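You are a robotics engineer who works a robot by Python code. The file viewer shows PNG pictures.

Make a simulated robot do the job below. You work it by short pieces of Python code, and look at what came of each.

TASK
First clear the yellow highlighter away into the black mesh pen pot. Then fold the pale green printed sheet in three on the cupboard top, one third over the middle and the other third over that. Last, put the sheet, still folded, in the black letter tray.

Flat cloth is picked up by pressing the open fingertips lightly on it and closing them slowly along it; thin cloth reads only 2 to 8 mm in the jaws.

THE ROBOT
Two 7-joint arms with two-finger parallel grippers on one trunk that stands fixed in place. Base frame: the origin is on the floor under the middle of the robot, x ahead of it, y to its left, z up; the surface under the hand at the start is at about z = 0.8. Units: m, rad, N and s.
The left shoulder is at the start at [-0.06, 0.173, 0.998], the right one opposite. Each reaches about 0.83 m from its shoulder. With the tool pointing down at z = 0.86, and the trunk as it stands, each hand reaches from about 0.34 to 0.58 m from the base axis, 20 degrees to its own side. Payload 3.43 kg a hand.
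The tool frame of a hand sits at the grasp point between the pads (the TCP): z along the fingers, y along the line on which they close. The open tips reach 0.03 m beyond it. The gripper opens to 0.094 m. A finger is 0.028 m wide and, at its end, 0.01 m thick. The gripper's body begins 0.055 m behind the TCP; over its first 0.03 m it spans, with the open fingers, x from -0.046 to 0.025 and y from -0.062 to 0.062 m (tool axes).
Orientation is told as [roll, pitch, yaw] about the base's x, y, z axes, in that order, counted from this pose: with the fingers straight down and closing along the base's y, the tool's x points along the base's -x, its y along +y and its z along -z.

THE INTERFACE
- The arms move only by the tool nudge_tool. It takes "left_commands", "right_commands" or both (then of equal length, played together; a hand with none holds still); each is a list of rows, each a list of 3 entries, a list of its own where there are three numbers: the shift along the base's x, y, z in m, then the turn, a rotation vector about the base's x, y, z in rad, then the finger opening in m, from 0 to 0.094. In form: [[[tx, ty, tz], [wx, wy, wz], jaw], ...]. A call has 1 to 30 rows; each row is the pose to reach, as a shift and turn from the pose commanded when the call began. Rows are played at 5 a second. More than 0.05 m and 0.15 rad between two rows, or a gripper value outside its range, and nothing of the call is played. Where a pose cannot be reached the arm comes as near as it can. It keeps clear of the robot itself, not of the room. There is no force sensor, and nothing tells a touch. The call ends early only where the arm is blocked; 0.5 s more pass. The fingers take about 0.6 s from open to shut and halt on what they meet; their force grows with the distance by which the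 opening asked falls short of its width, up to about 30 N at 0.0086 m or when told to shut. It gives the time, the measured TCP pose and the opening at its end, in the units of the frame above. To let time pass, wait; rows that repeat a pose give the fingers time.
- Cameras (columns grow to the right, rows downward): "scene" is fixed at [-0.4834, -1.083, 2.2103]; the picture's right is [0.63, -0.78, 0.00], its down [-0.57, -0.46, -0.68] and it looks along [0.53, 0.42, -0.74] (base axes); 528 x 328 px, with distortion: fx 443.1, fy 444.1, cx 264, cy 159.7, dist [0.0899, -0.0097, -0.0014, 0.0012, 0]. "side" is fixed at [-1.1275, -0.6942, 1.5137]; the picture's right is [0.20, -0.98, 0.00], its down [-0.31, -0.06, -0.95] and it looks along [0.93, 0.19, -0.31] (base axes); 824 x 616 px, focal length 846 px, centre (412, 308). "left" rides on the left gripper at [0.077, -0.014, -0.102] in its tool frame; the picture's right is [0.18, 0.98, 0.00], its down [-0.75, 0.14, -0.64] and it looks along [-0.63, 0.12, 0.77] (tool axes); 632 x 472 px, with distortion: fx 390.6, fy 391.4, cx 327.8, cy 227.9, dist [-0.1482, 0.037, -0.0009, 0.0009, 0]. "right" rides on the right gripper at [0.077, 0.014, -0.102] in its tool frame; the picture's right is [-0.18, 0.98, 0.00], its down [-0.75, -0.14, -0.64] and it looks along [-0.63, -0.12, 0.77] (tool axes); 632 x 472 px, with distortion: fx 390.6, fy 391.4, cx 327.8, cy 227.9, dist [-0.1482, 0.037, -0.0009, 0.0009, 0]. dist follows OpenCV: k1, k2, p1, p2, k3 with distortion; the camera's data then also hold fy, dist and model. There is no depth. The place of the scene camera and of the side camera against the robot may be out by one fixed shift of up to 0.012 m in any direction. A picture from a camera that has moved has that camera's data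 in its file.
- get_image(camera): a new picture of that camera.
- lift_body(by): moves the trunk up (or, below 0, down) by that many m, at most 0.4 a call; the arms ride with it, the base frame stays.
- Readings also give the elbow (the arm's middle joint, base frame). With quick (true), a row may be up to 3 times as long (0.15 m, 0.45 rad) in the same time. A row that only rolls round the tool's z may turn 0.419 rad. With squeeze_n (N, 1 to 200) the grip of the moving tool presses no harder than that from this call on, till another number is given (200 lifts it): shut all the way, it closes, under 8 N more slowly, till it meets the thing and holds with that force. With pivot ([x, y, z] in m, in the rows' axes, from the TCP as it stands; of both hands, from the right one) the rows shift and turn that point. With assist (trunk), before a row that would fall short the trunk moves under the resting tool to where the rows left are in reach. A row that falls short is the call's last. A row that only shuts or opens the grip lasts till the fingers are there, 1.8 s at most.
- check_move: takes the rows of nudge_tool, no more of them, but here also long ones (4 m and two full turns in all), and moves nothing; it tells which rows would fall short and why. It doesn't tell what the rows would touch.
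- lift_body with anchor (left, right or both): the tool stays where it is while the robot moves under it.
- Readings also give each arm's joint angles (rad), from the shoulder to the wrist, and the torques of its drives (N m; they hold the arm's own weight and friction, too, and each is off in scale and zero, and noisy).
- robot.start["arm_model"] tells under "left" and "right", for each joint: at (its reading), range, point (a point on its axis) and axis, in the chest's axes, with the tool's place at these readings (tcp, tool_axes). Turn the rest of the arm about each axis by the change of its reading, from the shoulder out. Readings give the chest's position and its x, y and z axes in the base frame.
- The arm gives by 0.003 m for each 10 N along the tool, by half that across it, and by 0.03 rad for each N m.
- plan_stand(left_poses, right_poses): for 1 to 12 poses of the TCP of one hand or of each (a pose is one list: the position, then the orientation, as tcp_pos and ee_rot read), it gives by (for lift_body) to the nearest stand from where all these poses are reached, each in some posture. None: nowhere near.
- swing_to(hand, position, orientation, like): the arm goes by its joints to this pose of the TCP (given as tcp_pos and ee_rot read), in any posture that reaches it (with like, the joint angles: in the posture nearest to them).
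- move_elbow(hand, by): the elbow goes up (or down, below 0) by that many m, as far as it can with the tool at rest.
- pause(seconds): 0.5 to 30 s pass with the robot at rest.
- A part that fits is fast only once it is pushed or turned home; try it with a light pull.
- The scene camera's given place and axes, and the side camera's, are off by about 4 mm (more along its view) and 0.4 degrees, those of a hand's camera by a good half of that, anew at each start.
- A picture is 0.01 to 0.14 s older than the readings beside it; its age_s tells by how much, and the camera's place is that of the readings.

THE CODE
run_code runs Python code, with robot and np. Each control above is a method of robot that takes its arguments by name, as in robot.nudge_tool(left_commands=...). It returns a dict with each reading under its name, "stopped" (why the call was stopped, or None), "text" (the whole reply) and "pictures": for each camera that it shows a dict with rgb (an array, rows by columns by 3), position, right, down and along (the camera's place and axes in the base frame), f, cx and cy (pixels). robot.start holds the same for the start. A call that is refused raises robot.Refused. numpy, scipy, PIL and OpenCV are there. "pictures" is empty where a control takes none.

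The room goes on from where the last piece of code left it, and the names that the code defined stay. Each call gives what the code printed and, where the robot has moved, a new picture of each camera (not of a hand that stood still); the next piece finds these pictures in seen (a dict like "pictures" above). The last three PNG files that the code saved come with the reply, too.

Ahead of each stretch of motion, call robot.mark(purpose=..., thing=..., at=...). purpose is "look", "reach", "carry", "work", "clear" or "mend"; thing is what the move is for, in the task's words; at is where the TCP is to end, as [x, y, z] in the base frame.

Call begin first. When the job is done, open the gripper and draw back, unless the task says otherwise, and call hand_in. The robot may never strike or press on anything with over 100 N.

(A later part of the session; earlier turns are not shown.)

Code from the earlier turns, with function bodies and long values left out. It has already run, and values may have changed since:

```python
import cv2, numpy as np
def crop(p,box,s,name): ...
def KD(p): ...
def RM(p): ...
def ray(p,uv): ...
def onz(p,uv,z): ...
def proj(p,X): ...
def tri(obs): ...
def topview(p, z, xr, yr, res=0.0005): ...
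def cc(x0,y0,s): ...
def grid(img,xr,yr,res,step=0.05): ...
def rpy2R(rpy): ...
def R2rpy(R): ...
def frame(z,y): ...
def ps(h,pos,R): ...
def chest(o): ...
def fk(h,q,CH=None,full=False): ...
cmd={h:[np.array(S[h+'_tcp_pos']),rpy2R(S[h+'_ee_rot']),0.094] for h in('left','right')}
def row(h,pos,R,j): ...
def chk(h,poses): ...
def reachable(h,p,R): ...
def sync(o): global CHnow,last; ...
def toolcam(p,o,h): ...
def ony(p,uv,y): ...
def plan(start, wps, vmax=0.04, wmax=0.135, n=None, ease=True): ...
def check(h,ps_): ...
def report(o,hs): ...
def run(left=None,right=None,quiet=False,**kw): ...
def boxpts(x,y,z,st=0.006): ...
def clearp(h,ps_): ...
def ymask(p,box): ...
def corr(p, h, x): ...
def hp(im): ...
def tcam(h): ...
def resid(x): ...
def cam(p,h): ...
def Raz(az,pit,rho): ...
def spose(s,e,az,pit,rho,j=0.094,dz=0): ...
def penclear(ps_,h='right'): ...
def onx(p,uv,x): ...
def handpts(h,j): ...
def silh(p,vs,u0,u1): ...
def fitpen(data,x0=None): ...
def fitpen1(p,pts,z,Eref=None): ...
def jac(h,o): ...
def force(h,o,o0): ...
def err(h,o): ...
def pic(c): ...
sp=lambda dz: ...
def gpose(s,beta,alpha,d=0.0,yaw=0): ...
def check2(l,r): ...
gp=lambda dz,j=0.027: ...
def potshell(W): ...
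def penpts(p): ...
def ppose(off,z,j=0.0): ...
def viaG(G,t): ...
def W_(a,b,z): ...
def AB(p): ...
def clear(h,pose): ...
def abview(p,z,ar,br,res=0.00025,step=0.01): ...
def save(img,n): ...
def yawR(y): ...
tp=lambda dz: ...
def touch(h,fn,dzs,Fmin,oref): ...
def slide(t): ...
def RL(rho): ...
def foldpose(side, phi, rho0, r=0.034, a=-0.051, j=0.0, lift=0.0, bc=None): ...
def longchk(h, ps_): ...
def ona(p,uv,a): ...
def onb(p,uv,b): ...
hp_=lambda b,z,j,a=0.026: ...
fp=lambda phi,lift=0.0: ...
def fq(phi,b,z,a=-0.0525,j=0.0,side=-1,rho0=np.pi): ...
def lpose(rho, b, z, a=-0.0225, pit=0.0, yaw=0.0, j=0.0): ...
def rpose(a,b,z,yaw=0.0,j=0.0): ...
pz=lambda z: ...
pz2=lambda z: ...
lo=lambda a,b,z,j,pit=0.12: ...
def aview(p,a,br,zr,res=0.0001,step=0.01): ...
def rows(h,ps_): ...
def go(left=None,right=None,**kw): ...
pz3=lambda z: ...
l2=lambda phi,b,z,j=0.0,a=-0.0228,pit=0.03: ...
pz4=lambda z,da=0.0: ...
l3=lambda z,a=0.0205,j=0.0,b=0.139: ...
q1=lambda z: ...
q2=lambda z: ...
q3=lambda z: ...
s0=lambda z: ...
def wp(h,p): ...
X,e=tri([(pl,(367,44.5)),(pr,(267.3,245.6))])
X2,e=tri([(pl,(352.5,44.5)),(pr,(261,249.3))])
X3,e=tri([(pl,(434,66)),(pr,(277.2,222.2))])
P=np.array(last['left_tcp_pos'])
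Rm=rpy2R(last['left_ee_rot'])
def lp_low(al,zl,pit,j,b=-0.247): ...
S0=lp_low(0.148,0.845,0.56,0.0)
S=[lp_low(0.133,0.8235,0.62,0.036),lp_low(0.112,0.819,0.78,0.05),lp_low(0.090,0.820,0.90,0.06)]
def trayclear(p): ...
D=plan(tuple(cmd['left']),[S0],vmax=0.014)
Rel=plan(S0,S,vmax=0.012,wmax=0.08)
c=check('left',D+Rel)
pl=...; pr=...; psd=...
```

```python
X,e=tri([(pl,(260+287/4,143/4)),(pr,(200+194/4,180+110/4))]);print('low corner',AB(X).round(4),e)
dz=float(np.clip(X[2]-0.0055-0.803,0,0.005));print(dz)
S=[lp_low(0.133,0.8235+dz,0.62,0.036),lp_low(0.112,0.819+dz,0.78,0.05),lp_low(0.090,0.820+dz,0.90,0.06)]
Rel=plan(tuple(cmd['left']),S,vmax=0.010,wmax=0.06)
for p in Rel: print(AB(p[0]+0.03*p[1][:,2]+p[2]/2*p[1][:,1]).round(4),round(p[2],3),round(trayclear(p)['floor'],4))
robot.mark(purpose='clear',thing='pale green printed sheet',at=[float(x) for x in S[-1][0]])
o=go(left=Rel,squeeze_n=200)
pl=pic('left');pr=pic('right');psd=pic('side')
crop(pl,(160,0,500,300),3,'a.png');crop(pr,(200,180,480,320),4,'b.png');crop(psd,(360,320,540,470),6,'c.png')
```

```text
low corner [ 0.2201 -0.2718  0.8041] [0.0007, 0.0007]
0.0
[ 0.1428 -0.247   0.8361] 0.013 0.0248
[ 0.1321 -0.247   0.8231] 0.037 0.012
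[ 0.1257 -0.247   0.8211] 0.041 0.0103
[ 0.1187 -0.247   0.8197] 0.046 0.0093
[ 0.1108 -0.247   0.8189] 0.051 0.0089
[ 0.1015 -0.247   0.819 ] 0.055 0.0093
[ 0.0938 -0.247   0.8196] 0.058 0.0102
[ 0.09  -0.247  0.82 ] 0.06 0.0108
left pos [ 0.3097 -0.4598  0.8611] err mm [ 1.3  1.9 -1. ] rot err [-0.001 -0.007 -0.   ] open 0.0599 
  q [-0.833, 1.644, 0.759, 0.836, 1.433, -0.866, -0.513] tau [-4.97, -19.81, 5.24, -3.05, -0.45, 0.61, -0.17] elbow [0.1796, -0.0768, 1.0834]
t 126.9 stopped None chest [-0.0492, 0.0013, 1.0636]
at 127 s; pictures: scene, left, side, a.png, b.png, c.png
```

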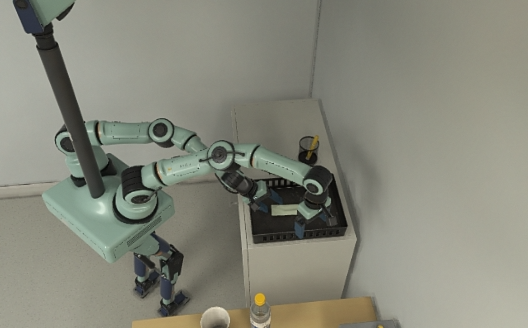

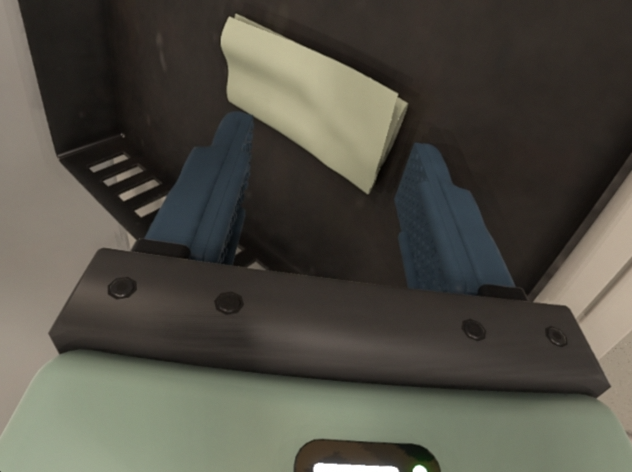

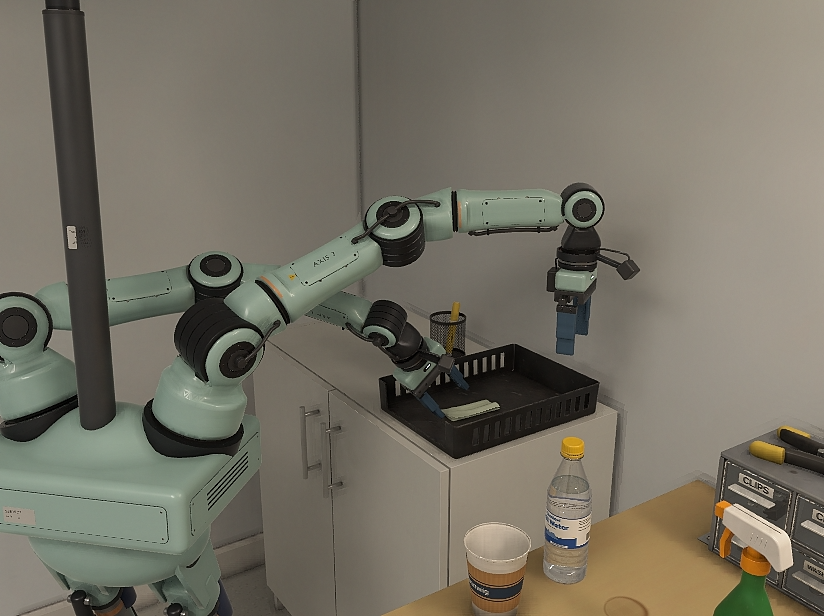

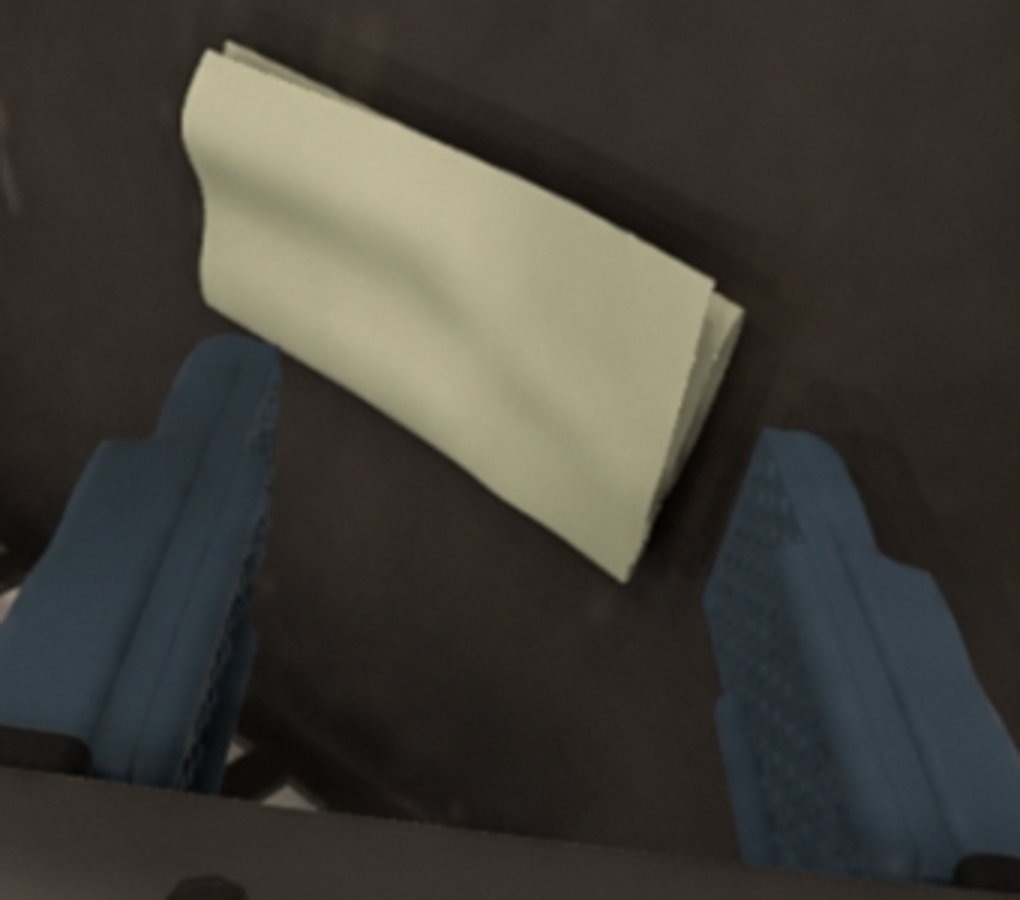

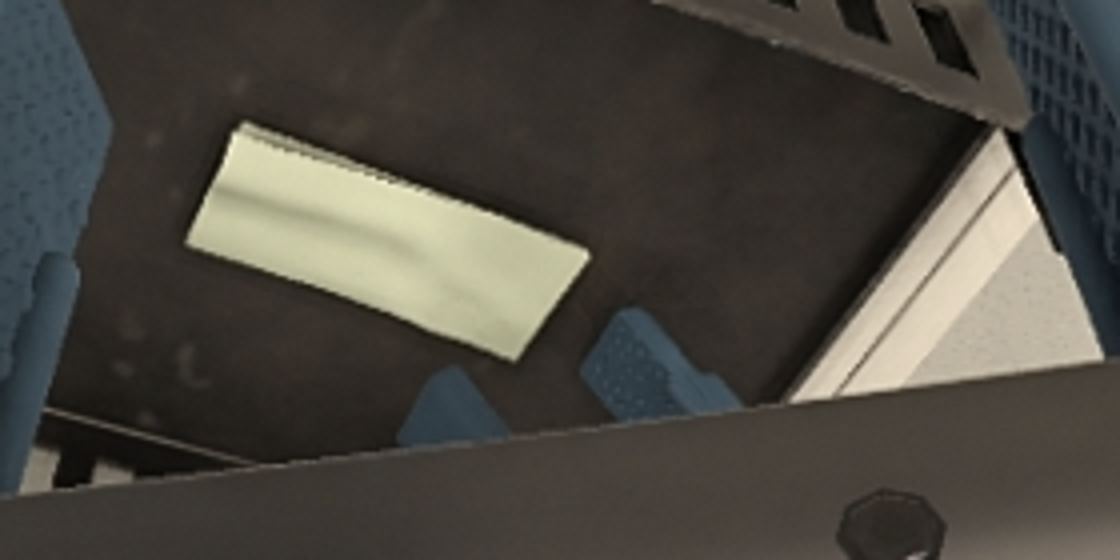

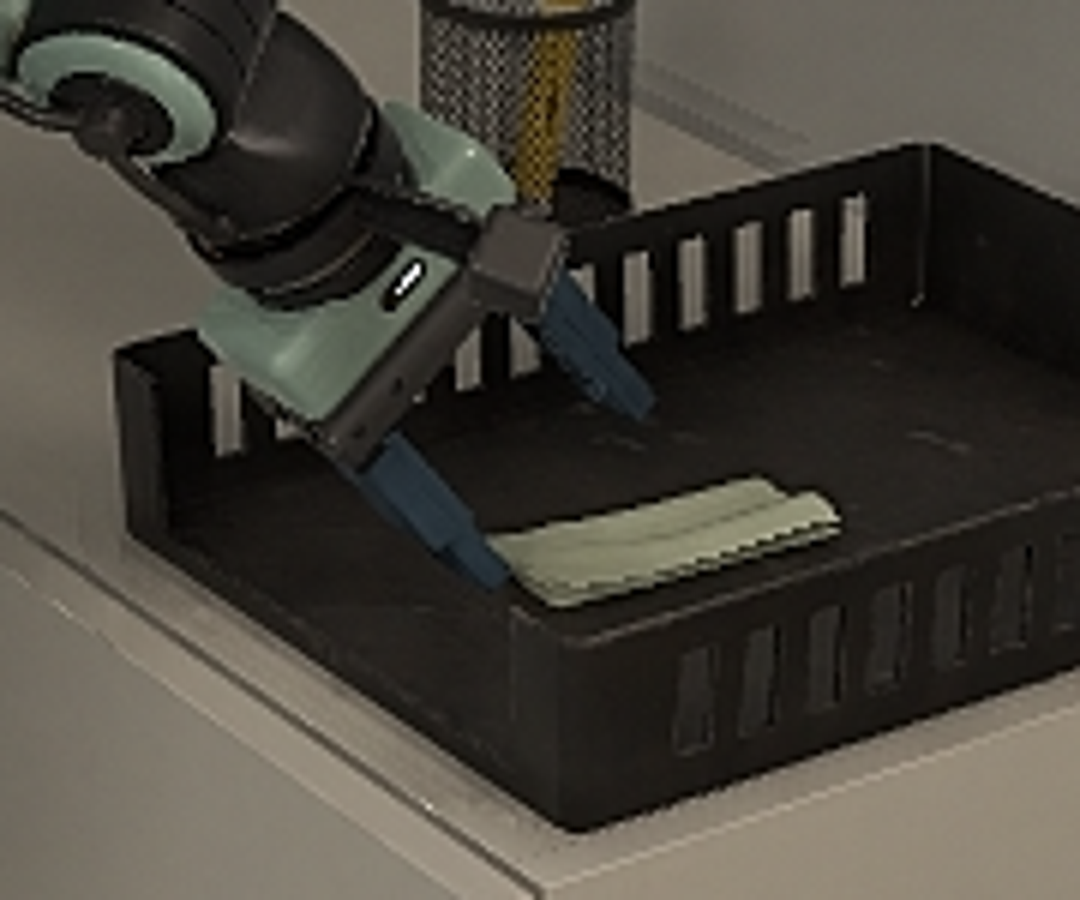

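```python
L_=lambda u,v:(160+u/3,v/3);R_=lambda u,v:(200+u/4,180+v/4)
for nm,a_,b_ in(('far right flap',(208,50),(234,133)),('far right low',(227,41),(243,122)),('far left',(205,302),(186,244)),('near left',(626,582),(516,362)),('near right flap',(714,281),(585,250)),('near right low',(744,311),(591,256))):
    X,e=tri([(pl,L_(*a_)),(pr,R_(*b_))]);print(nm,AB(X).round(4),e)
save(abview(pr,0.807,(0.07,0.25),(-0.32,-0.19)),'a.png')
W1=[lpose(np.pi,-0.235,0.90,a=0.085,pit=0.78,j=0.075),lpose(np.pi,-0.12,0.965,a=0.03,pit=0.6,j=0.09),lpose(np.pi,0.06,0.975,a=-0.04,pit=0.5,j=0.094)]
Out=plan(tuple(cmd['left']),W1,vmax=0.04)
cs=[trayclear(p) for p in Out];print(len(Out),{k:round(float(min(c[k] for c in cs)),4) for k in cs[0]},clearp('left',Out))
def segd(p,a,b):
    t=np.clip((p-a)@(b-a)/((b-a)@(b-a)),0,1);return np.linalg.norm(p-a-t*(b-a))
print([round(segd(p[0]-0.205*p[1][:,2],np.array([-0.02,-0.173,1.06]),np.array(last['right_elbow'])),3) for p in [tuple(cmd['left'])]+Out])
print(check('left',Out))
```

```text
far right flap [ 0.2082 -0.273   0.8087] [0.0001, 0.0001]
far right low [ 0.2067 -0.2748  0.8056] [0.0001, 0.0001]
far left [ 0.2097 -0.2258  0.8051] [0.0002, 0.0002]
near left [ 0.1058 -0.2216  0.8092] [0.0001, 0.0001]
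near right flap [ 0.1055 -0.271   0.81  ] [0.0003, 0.0003]
near right low [ 0.1017 -0.2676  0.807 ] [0.0001, 0.0001]
13 {'floor': 0.0266, 'lip': 0.0367, 'lw': 0.0442, 'rw': 0.0782, 'lr': 0.0341, 'rr': 0.0736} {'potf': 0.241, 'trayf': -0.0374, 'topf': 0.0296, 'hdlf': 0.1546, 'potb': 0.2637, 'trayb': 0.0256, 'topb': 0.0816, 'hdlb': 0.1969}
[np.float64(0.172), np.float64(0.155), np.float64(0.128), np.float64(0.116), np.float64(0.118), np.float64(0.135), np.float64(0.16), np.float64(0.187), np.float64(0.215), np.float64(0.244), np.float64(0.275), np.float64(0.307), np.float64(0.331), np.float64(0.343)]
every row is in reach
at 127 s; pictures: scene, side, a.png
```

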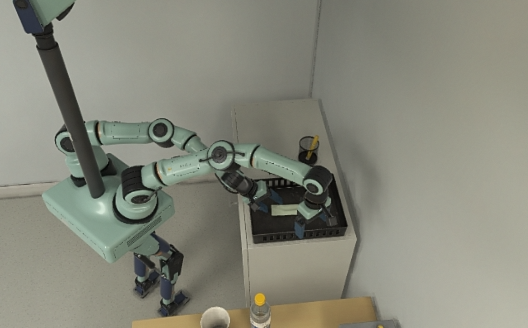

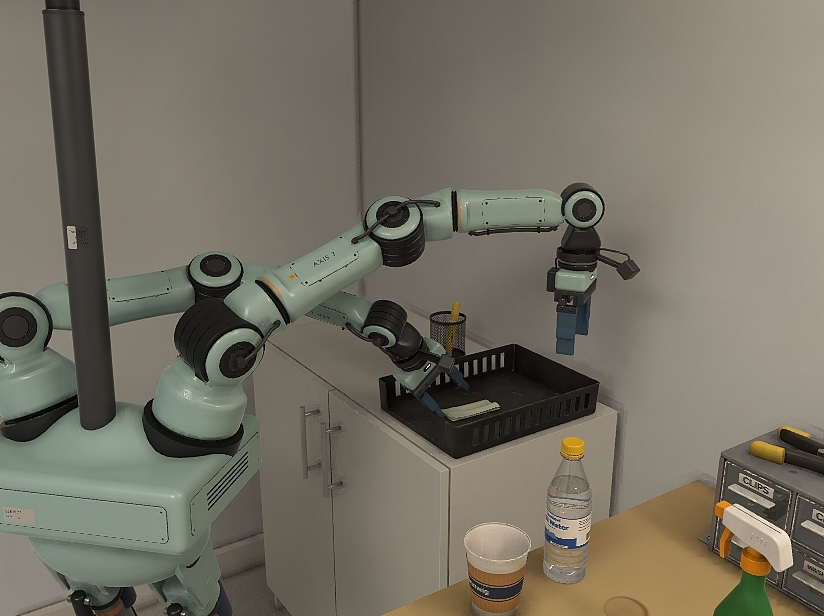

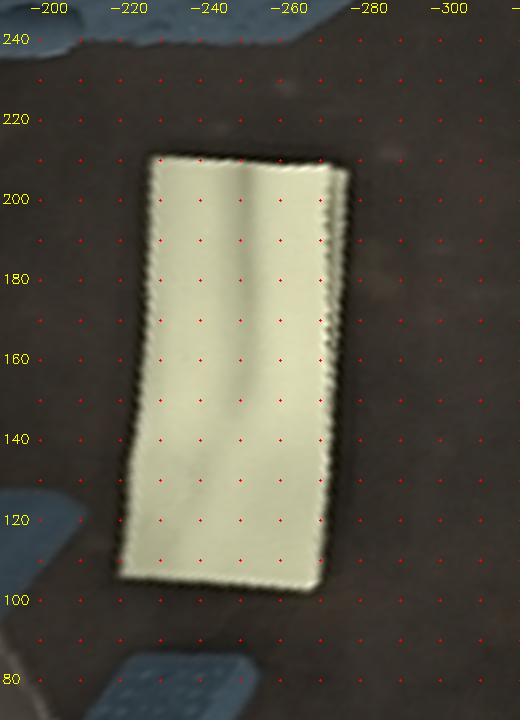

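```python
W1=[lpose(np.pi,-0.225,0.885,a=0.095,pit=0.66,j=0.062),lpose(np.pi,-0.165,0.935,a=0.05,pit=0.47,j=0.066),lpose(np.pi,-0.05,0.95,a=-0.01,pit=0.40,j=0.085),lpose(np.pi,0.08,0.95,a=-0.05,pit=0.36,j=0.094)]
Out=plan(tuple(cmd['left']),W1,vmax=0.04)
cs=[trayclear(p) for p in Out];cm={k:round(float(min(c[k] for c in cs)),4) for k in cs[0]};print(len(Out),cm,clearp('left',Out))
ds=[round(float(segd(p[0]-0.205*p[1][:,2],np.array([-0.02,-0.173,1.06]),np.array(last['right_elbow']))),3) for p in [tuple(cmd['left'])]+Out];print(ds)
c=check('left',Out);print(c)
if c.startswith('every') and min(ds)>0.14 and min(cm.values())>0.018:
    robot.mark(purpose='clear',thing='pale green printed sheet',at=[float(x) for x in W1[-1][0]])
    o=run(left=Out)
    pr=pic('right');psd=pic('side');psc=pic('scene')
    crop(pr,(200,180,480,320),4,'a.png');crop(psd,(360,280,620,470),4.5,'b.png');crop(psc,(220,90,370,260),6,'c.png')
```

```text
13 {'floor': 0.0211, 'lip': 0.0356, 'lw': 0.0301, 'rw': 0.0718, 'lr': 0.0241, 'rr': 0.0655} {'potf': 0.2377, 'trayf': -0.0429, 'topf': 0.0241, 'hdlf': 0.1294, 'potb': 0.2592, 'trayb': 0.0169, 'topb': 0.0727, 'hdlb': 0.1613}
[0.172, 0.165, 0.154, 0.146, 0.145, 0.157, 0.176, 0.201, 0.23, 0.26, 0.291, 0.324, 0.35, 0.363]
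every row is in reach
left pos [ 0.4204 -0.1087  0.9591] err mm [ 3.  -0.5 -1.5] rot err [-0.002 -0.003  0.005] open 0.0931 
  q [0.154, 0.831, 0.658, 2.229, -0.01, -0.759, 0.675] tau [-5.26, -12.93, 6.16, -1.85, -0.65, -0.49, -0.08] elbow [0.2505, 0.2576, 1.2207]
t 130.0 stopped None chest [-0.0496, 0.0013, 1.0634]
at 130 s; pictures: scene, left, side, a.png, b.png, c.png
```

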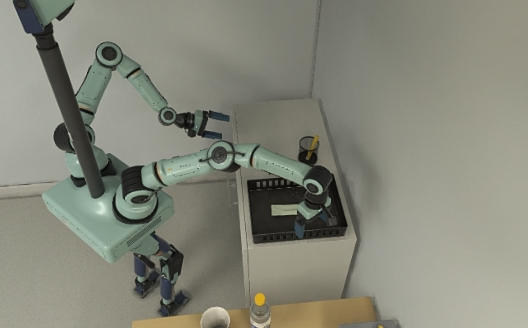

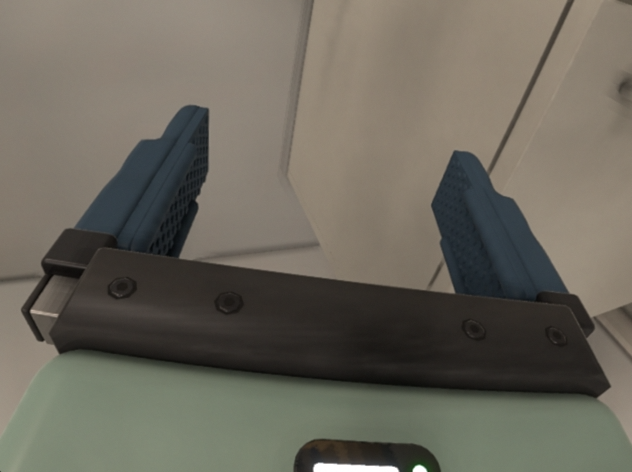

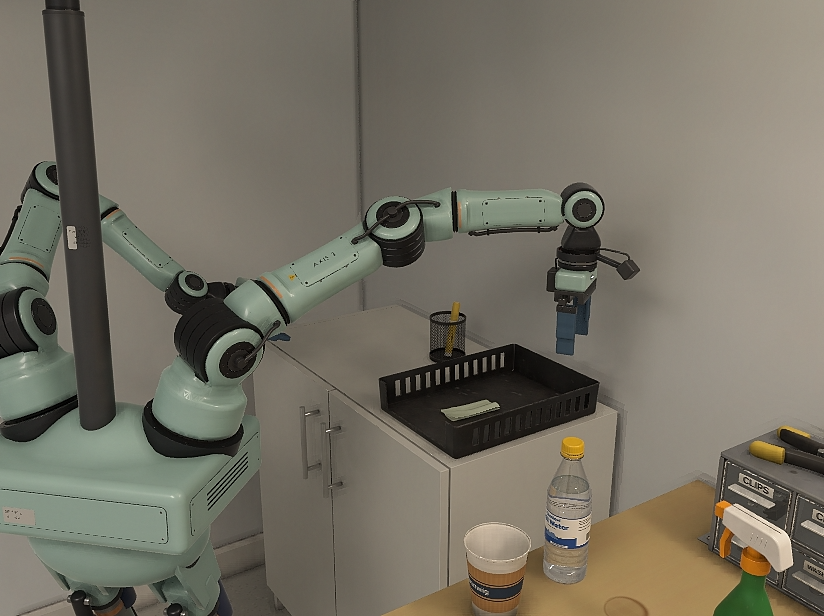

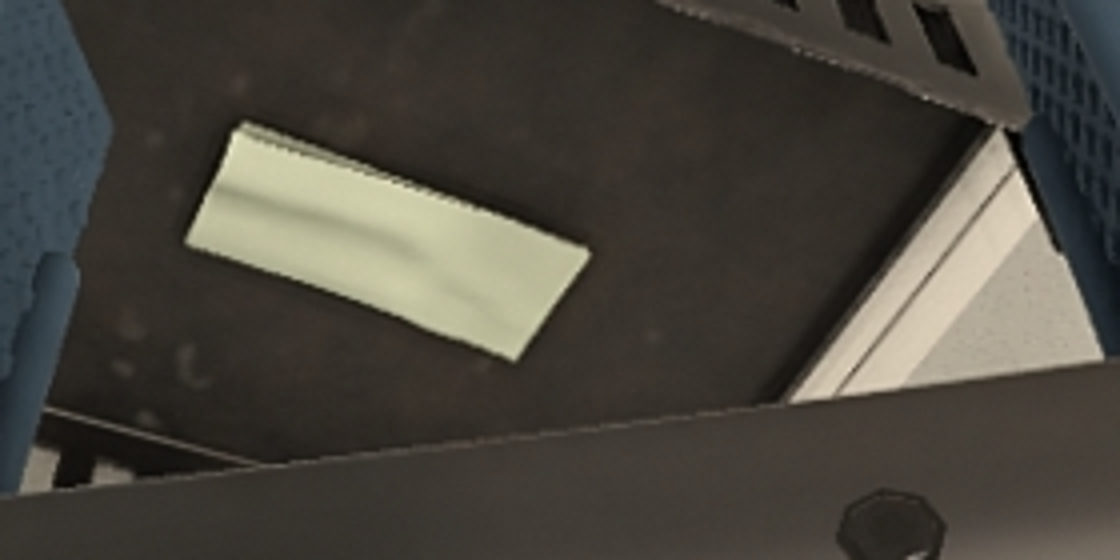

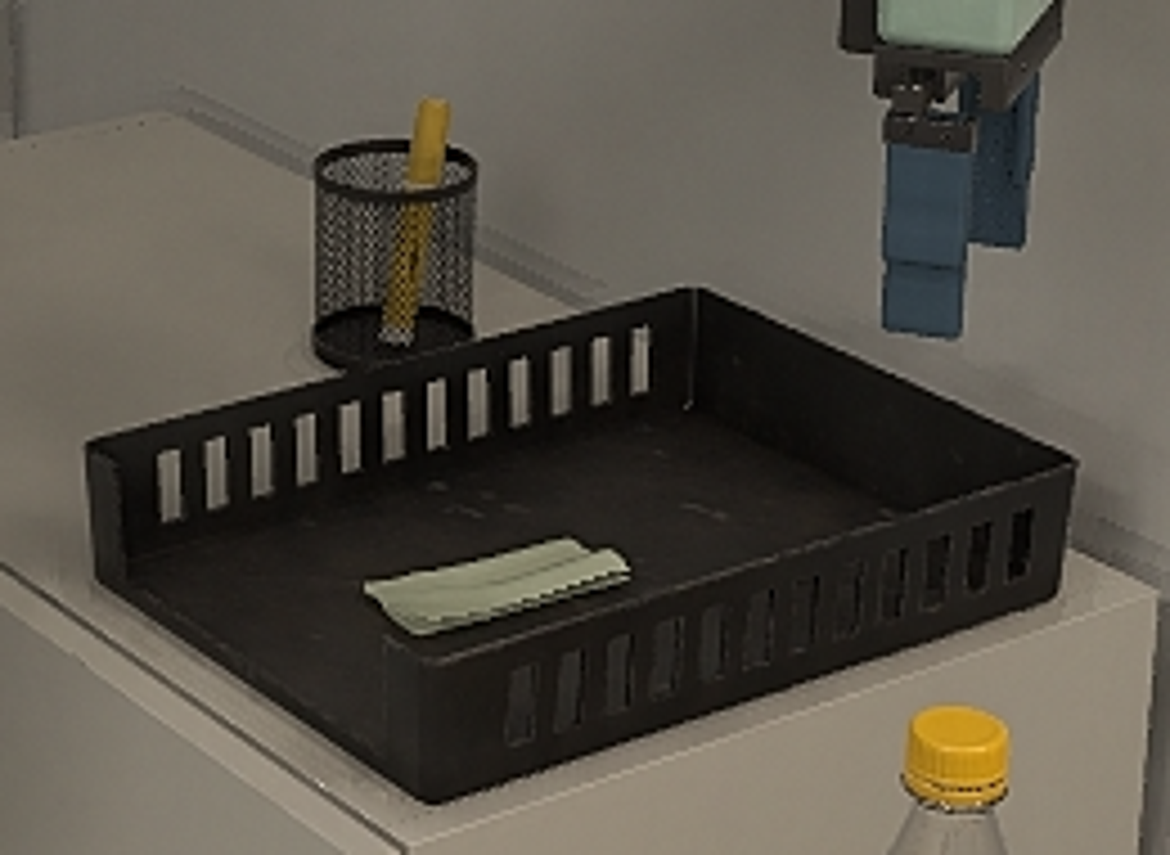

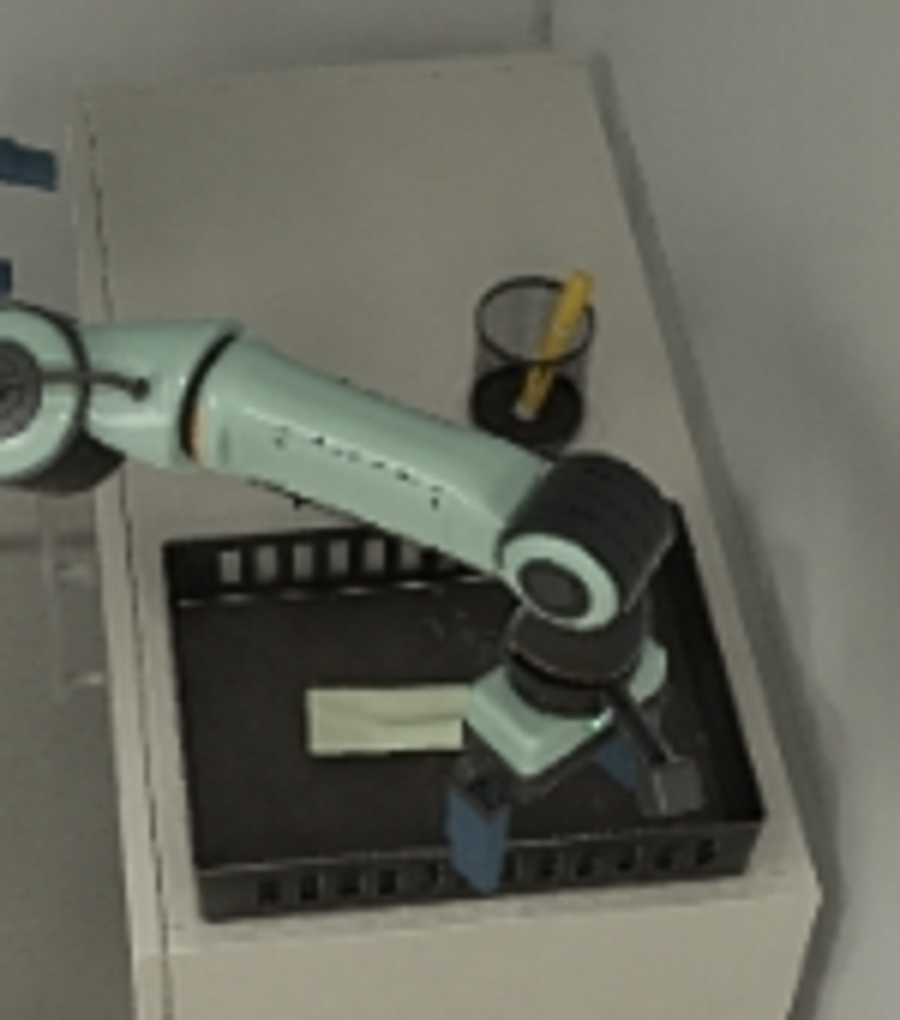

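```python
s0_=robot.start['pictures']['side']['rgb'];s1_=pic('side')['rgb']
save(np.hstack([s0_[260:,250:],s1_[260:,250:]]),'a.png')
d=np.abs(cv2.GaussianBlur(s0_.astype(np.float32),(0,0),1.2)-cv2.GaussianBlur(s1_.astype(np.float32),(0,0),1.2)).max(2)
save(np.clip(d*4,0,255).astype(np.uint8),'b.png')
```

```text
at 130 s; pictures: a.png, b.png
```

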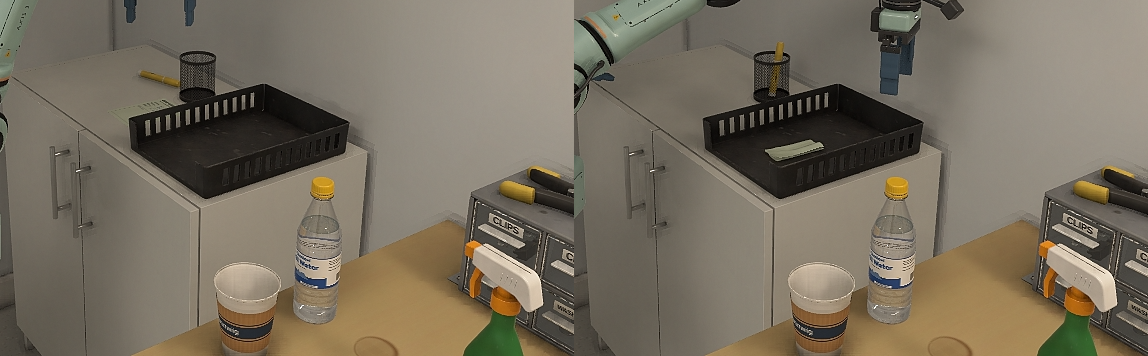

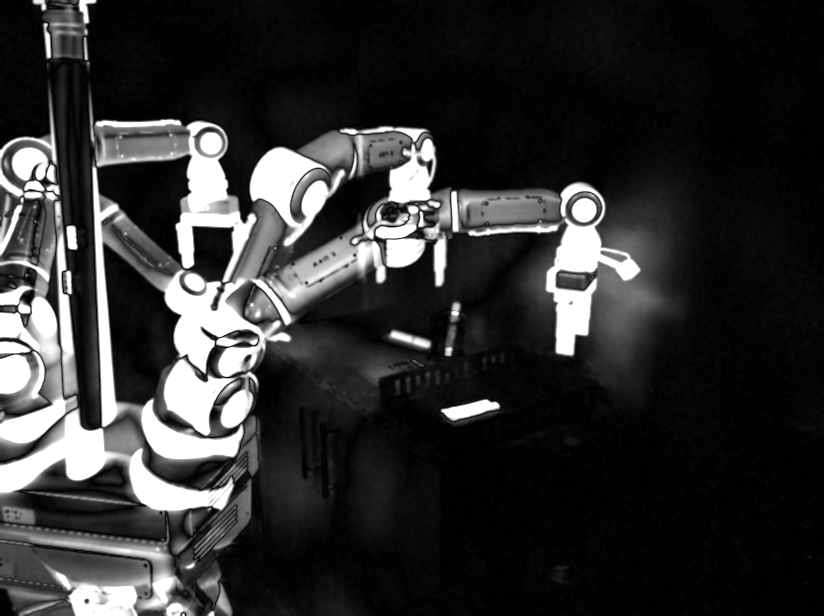

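Request:
hand_in()

```text
Handed in.
```

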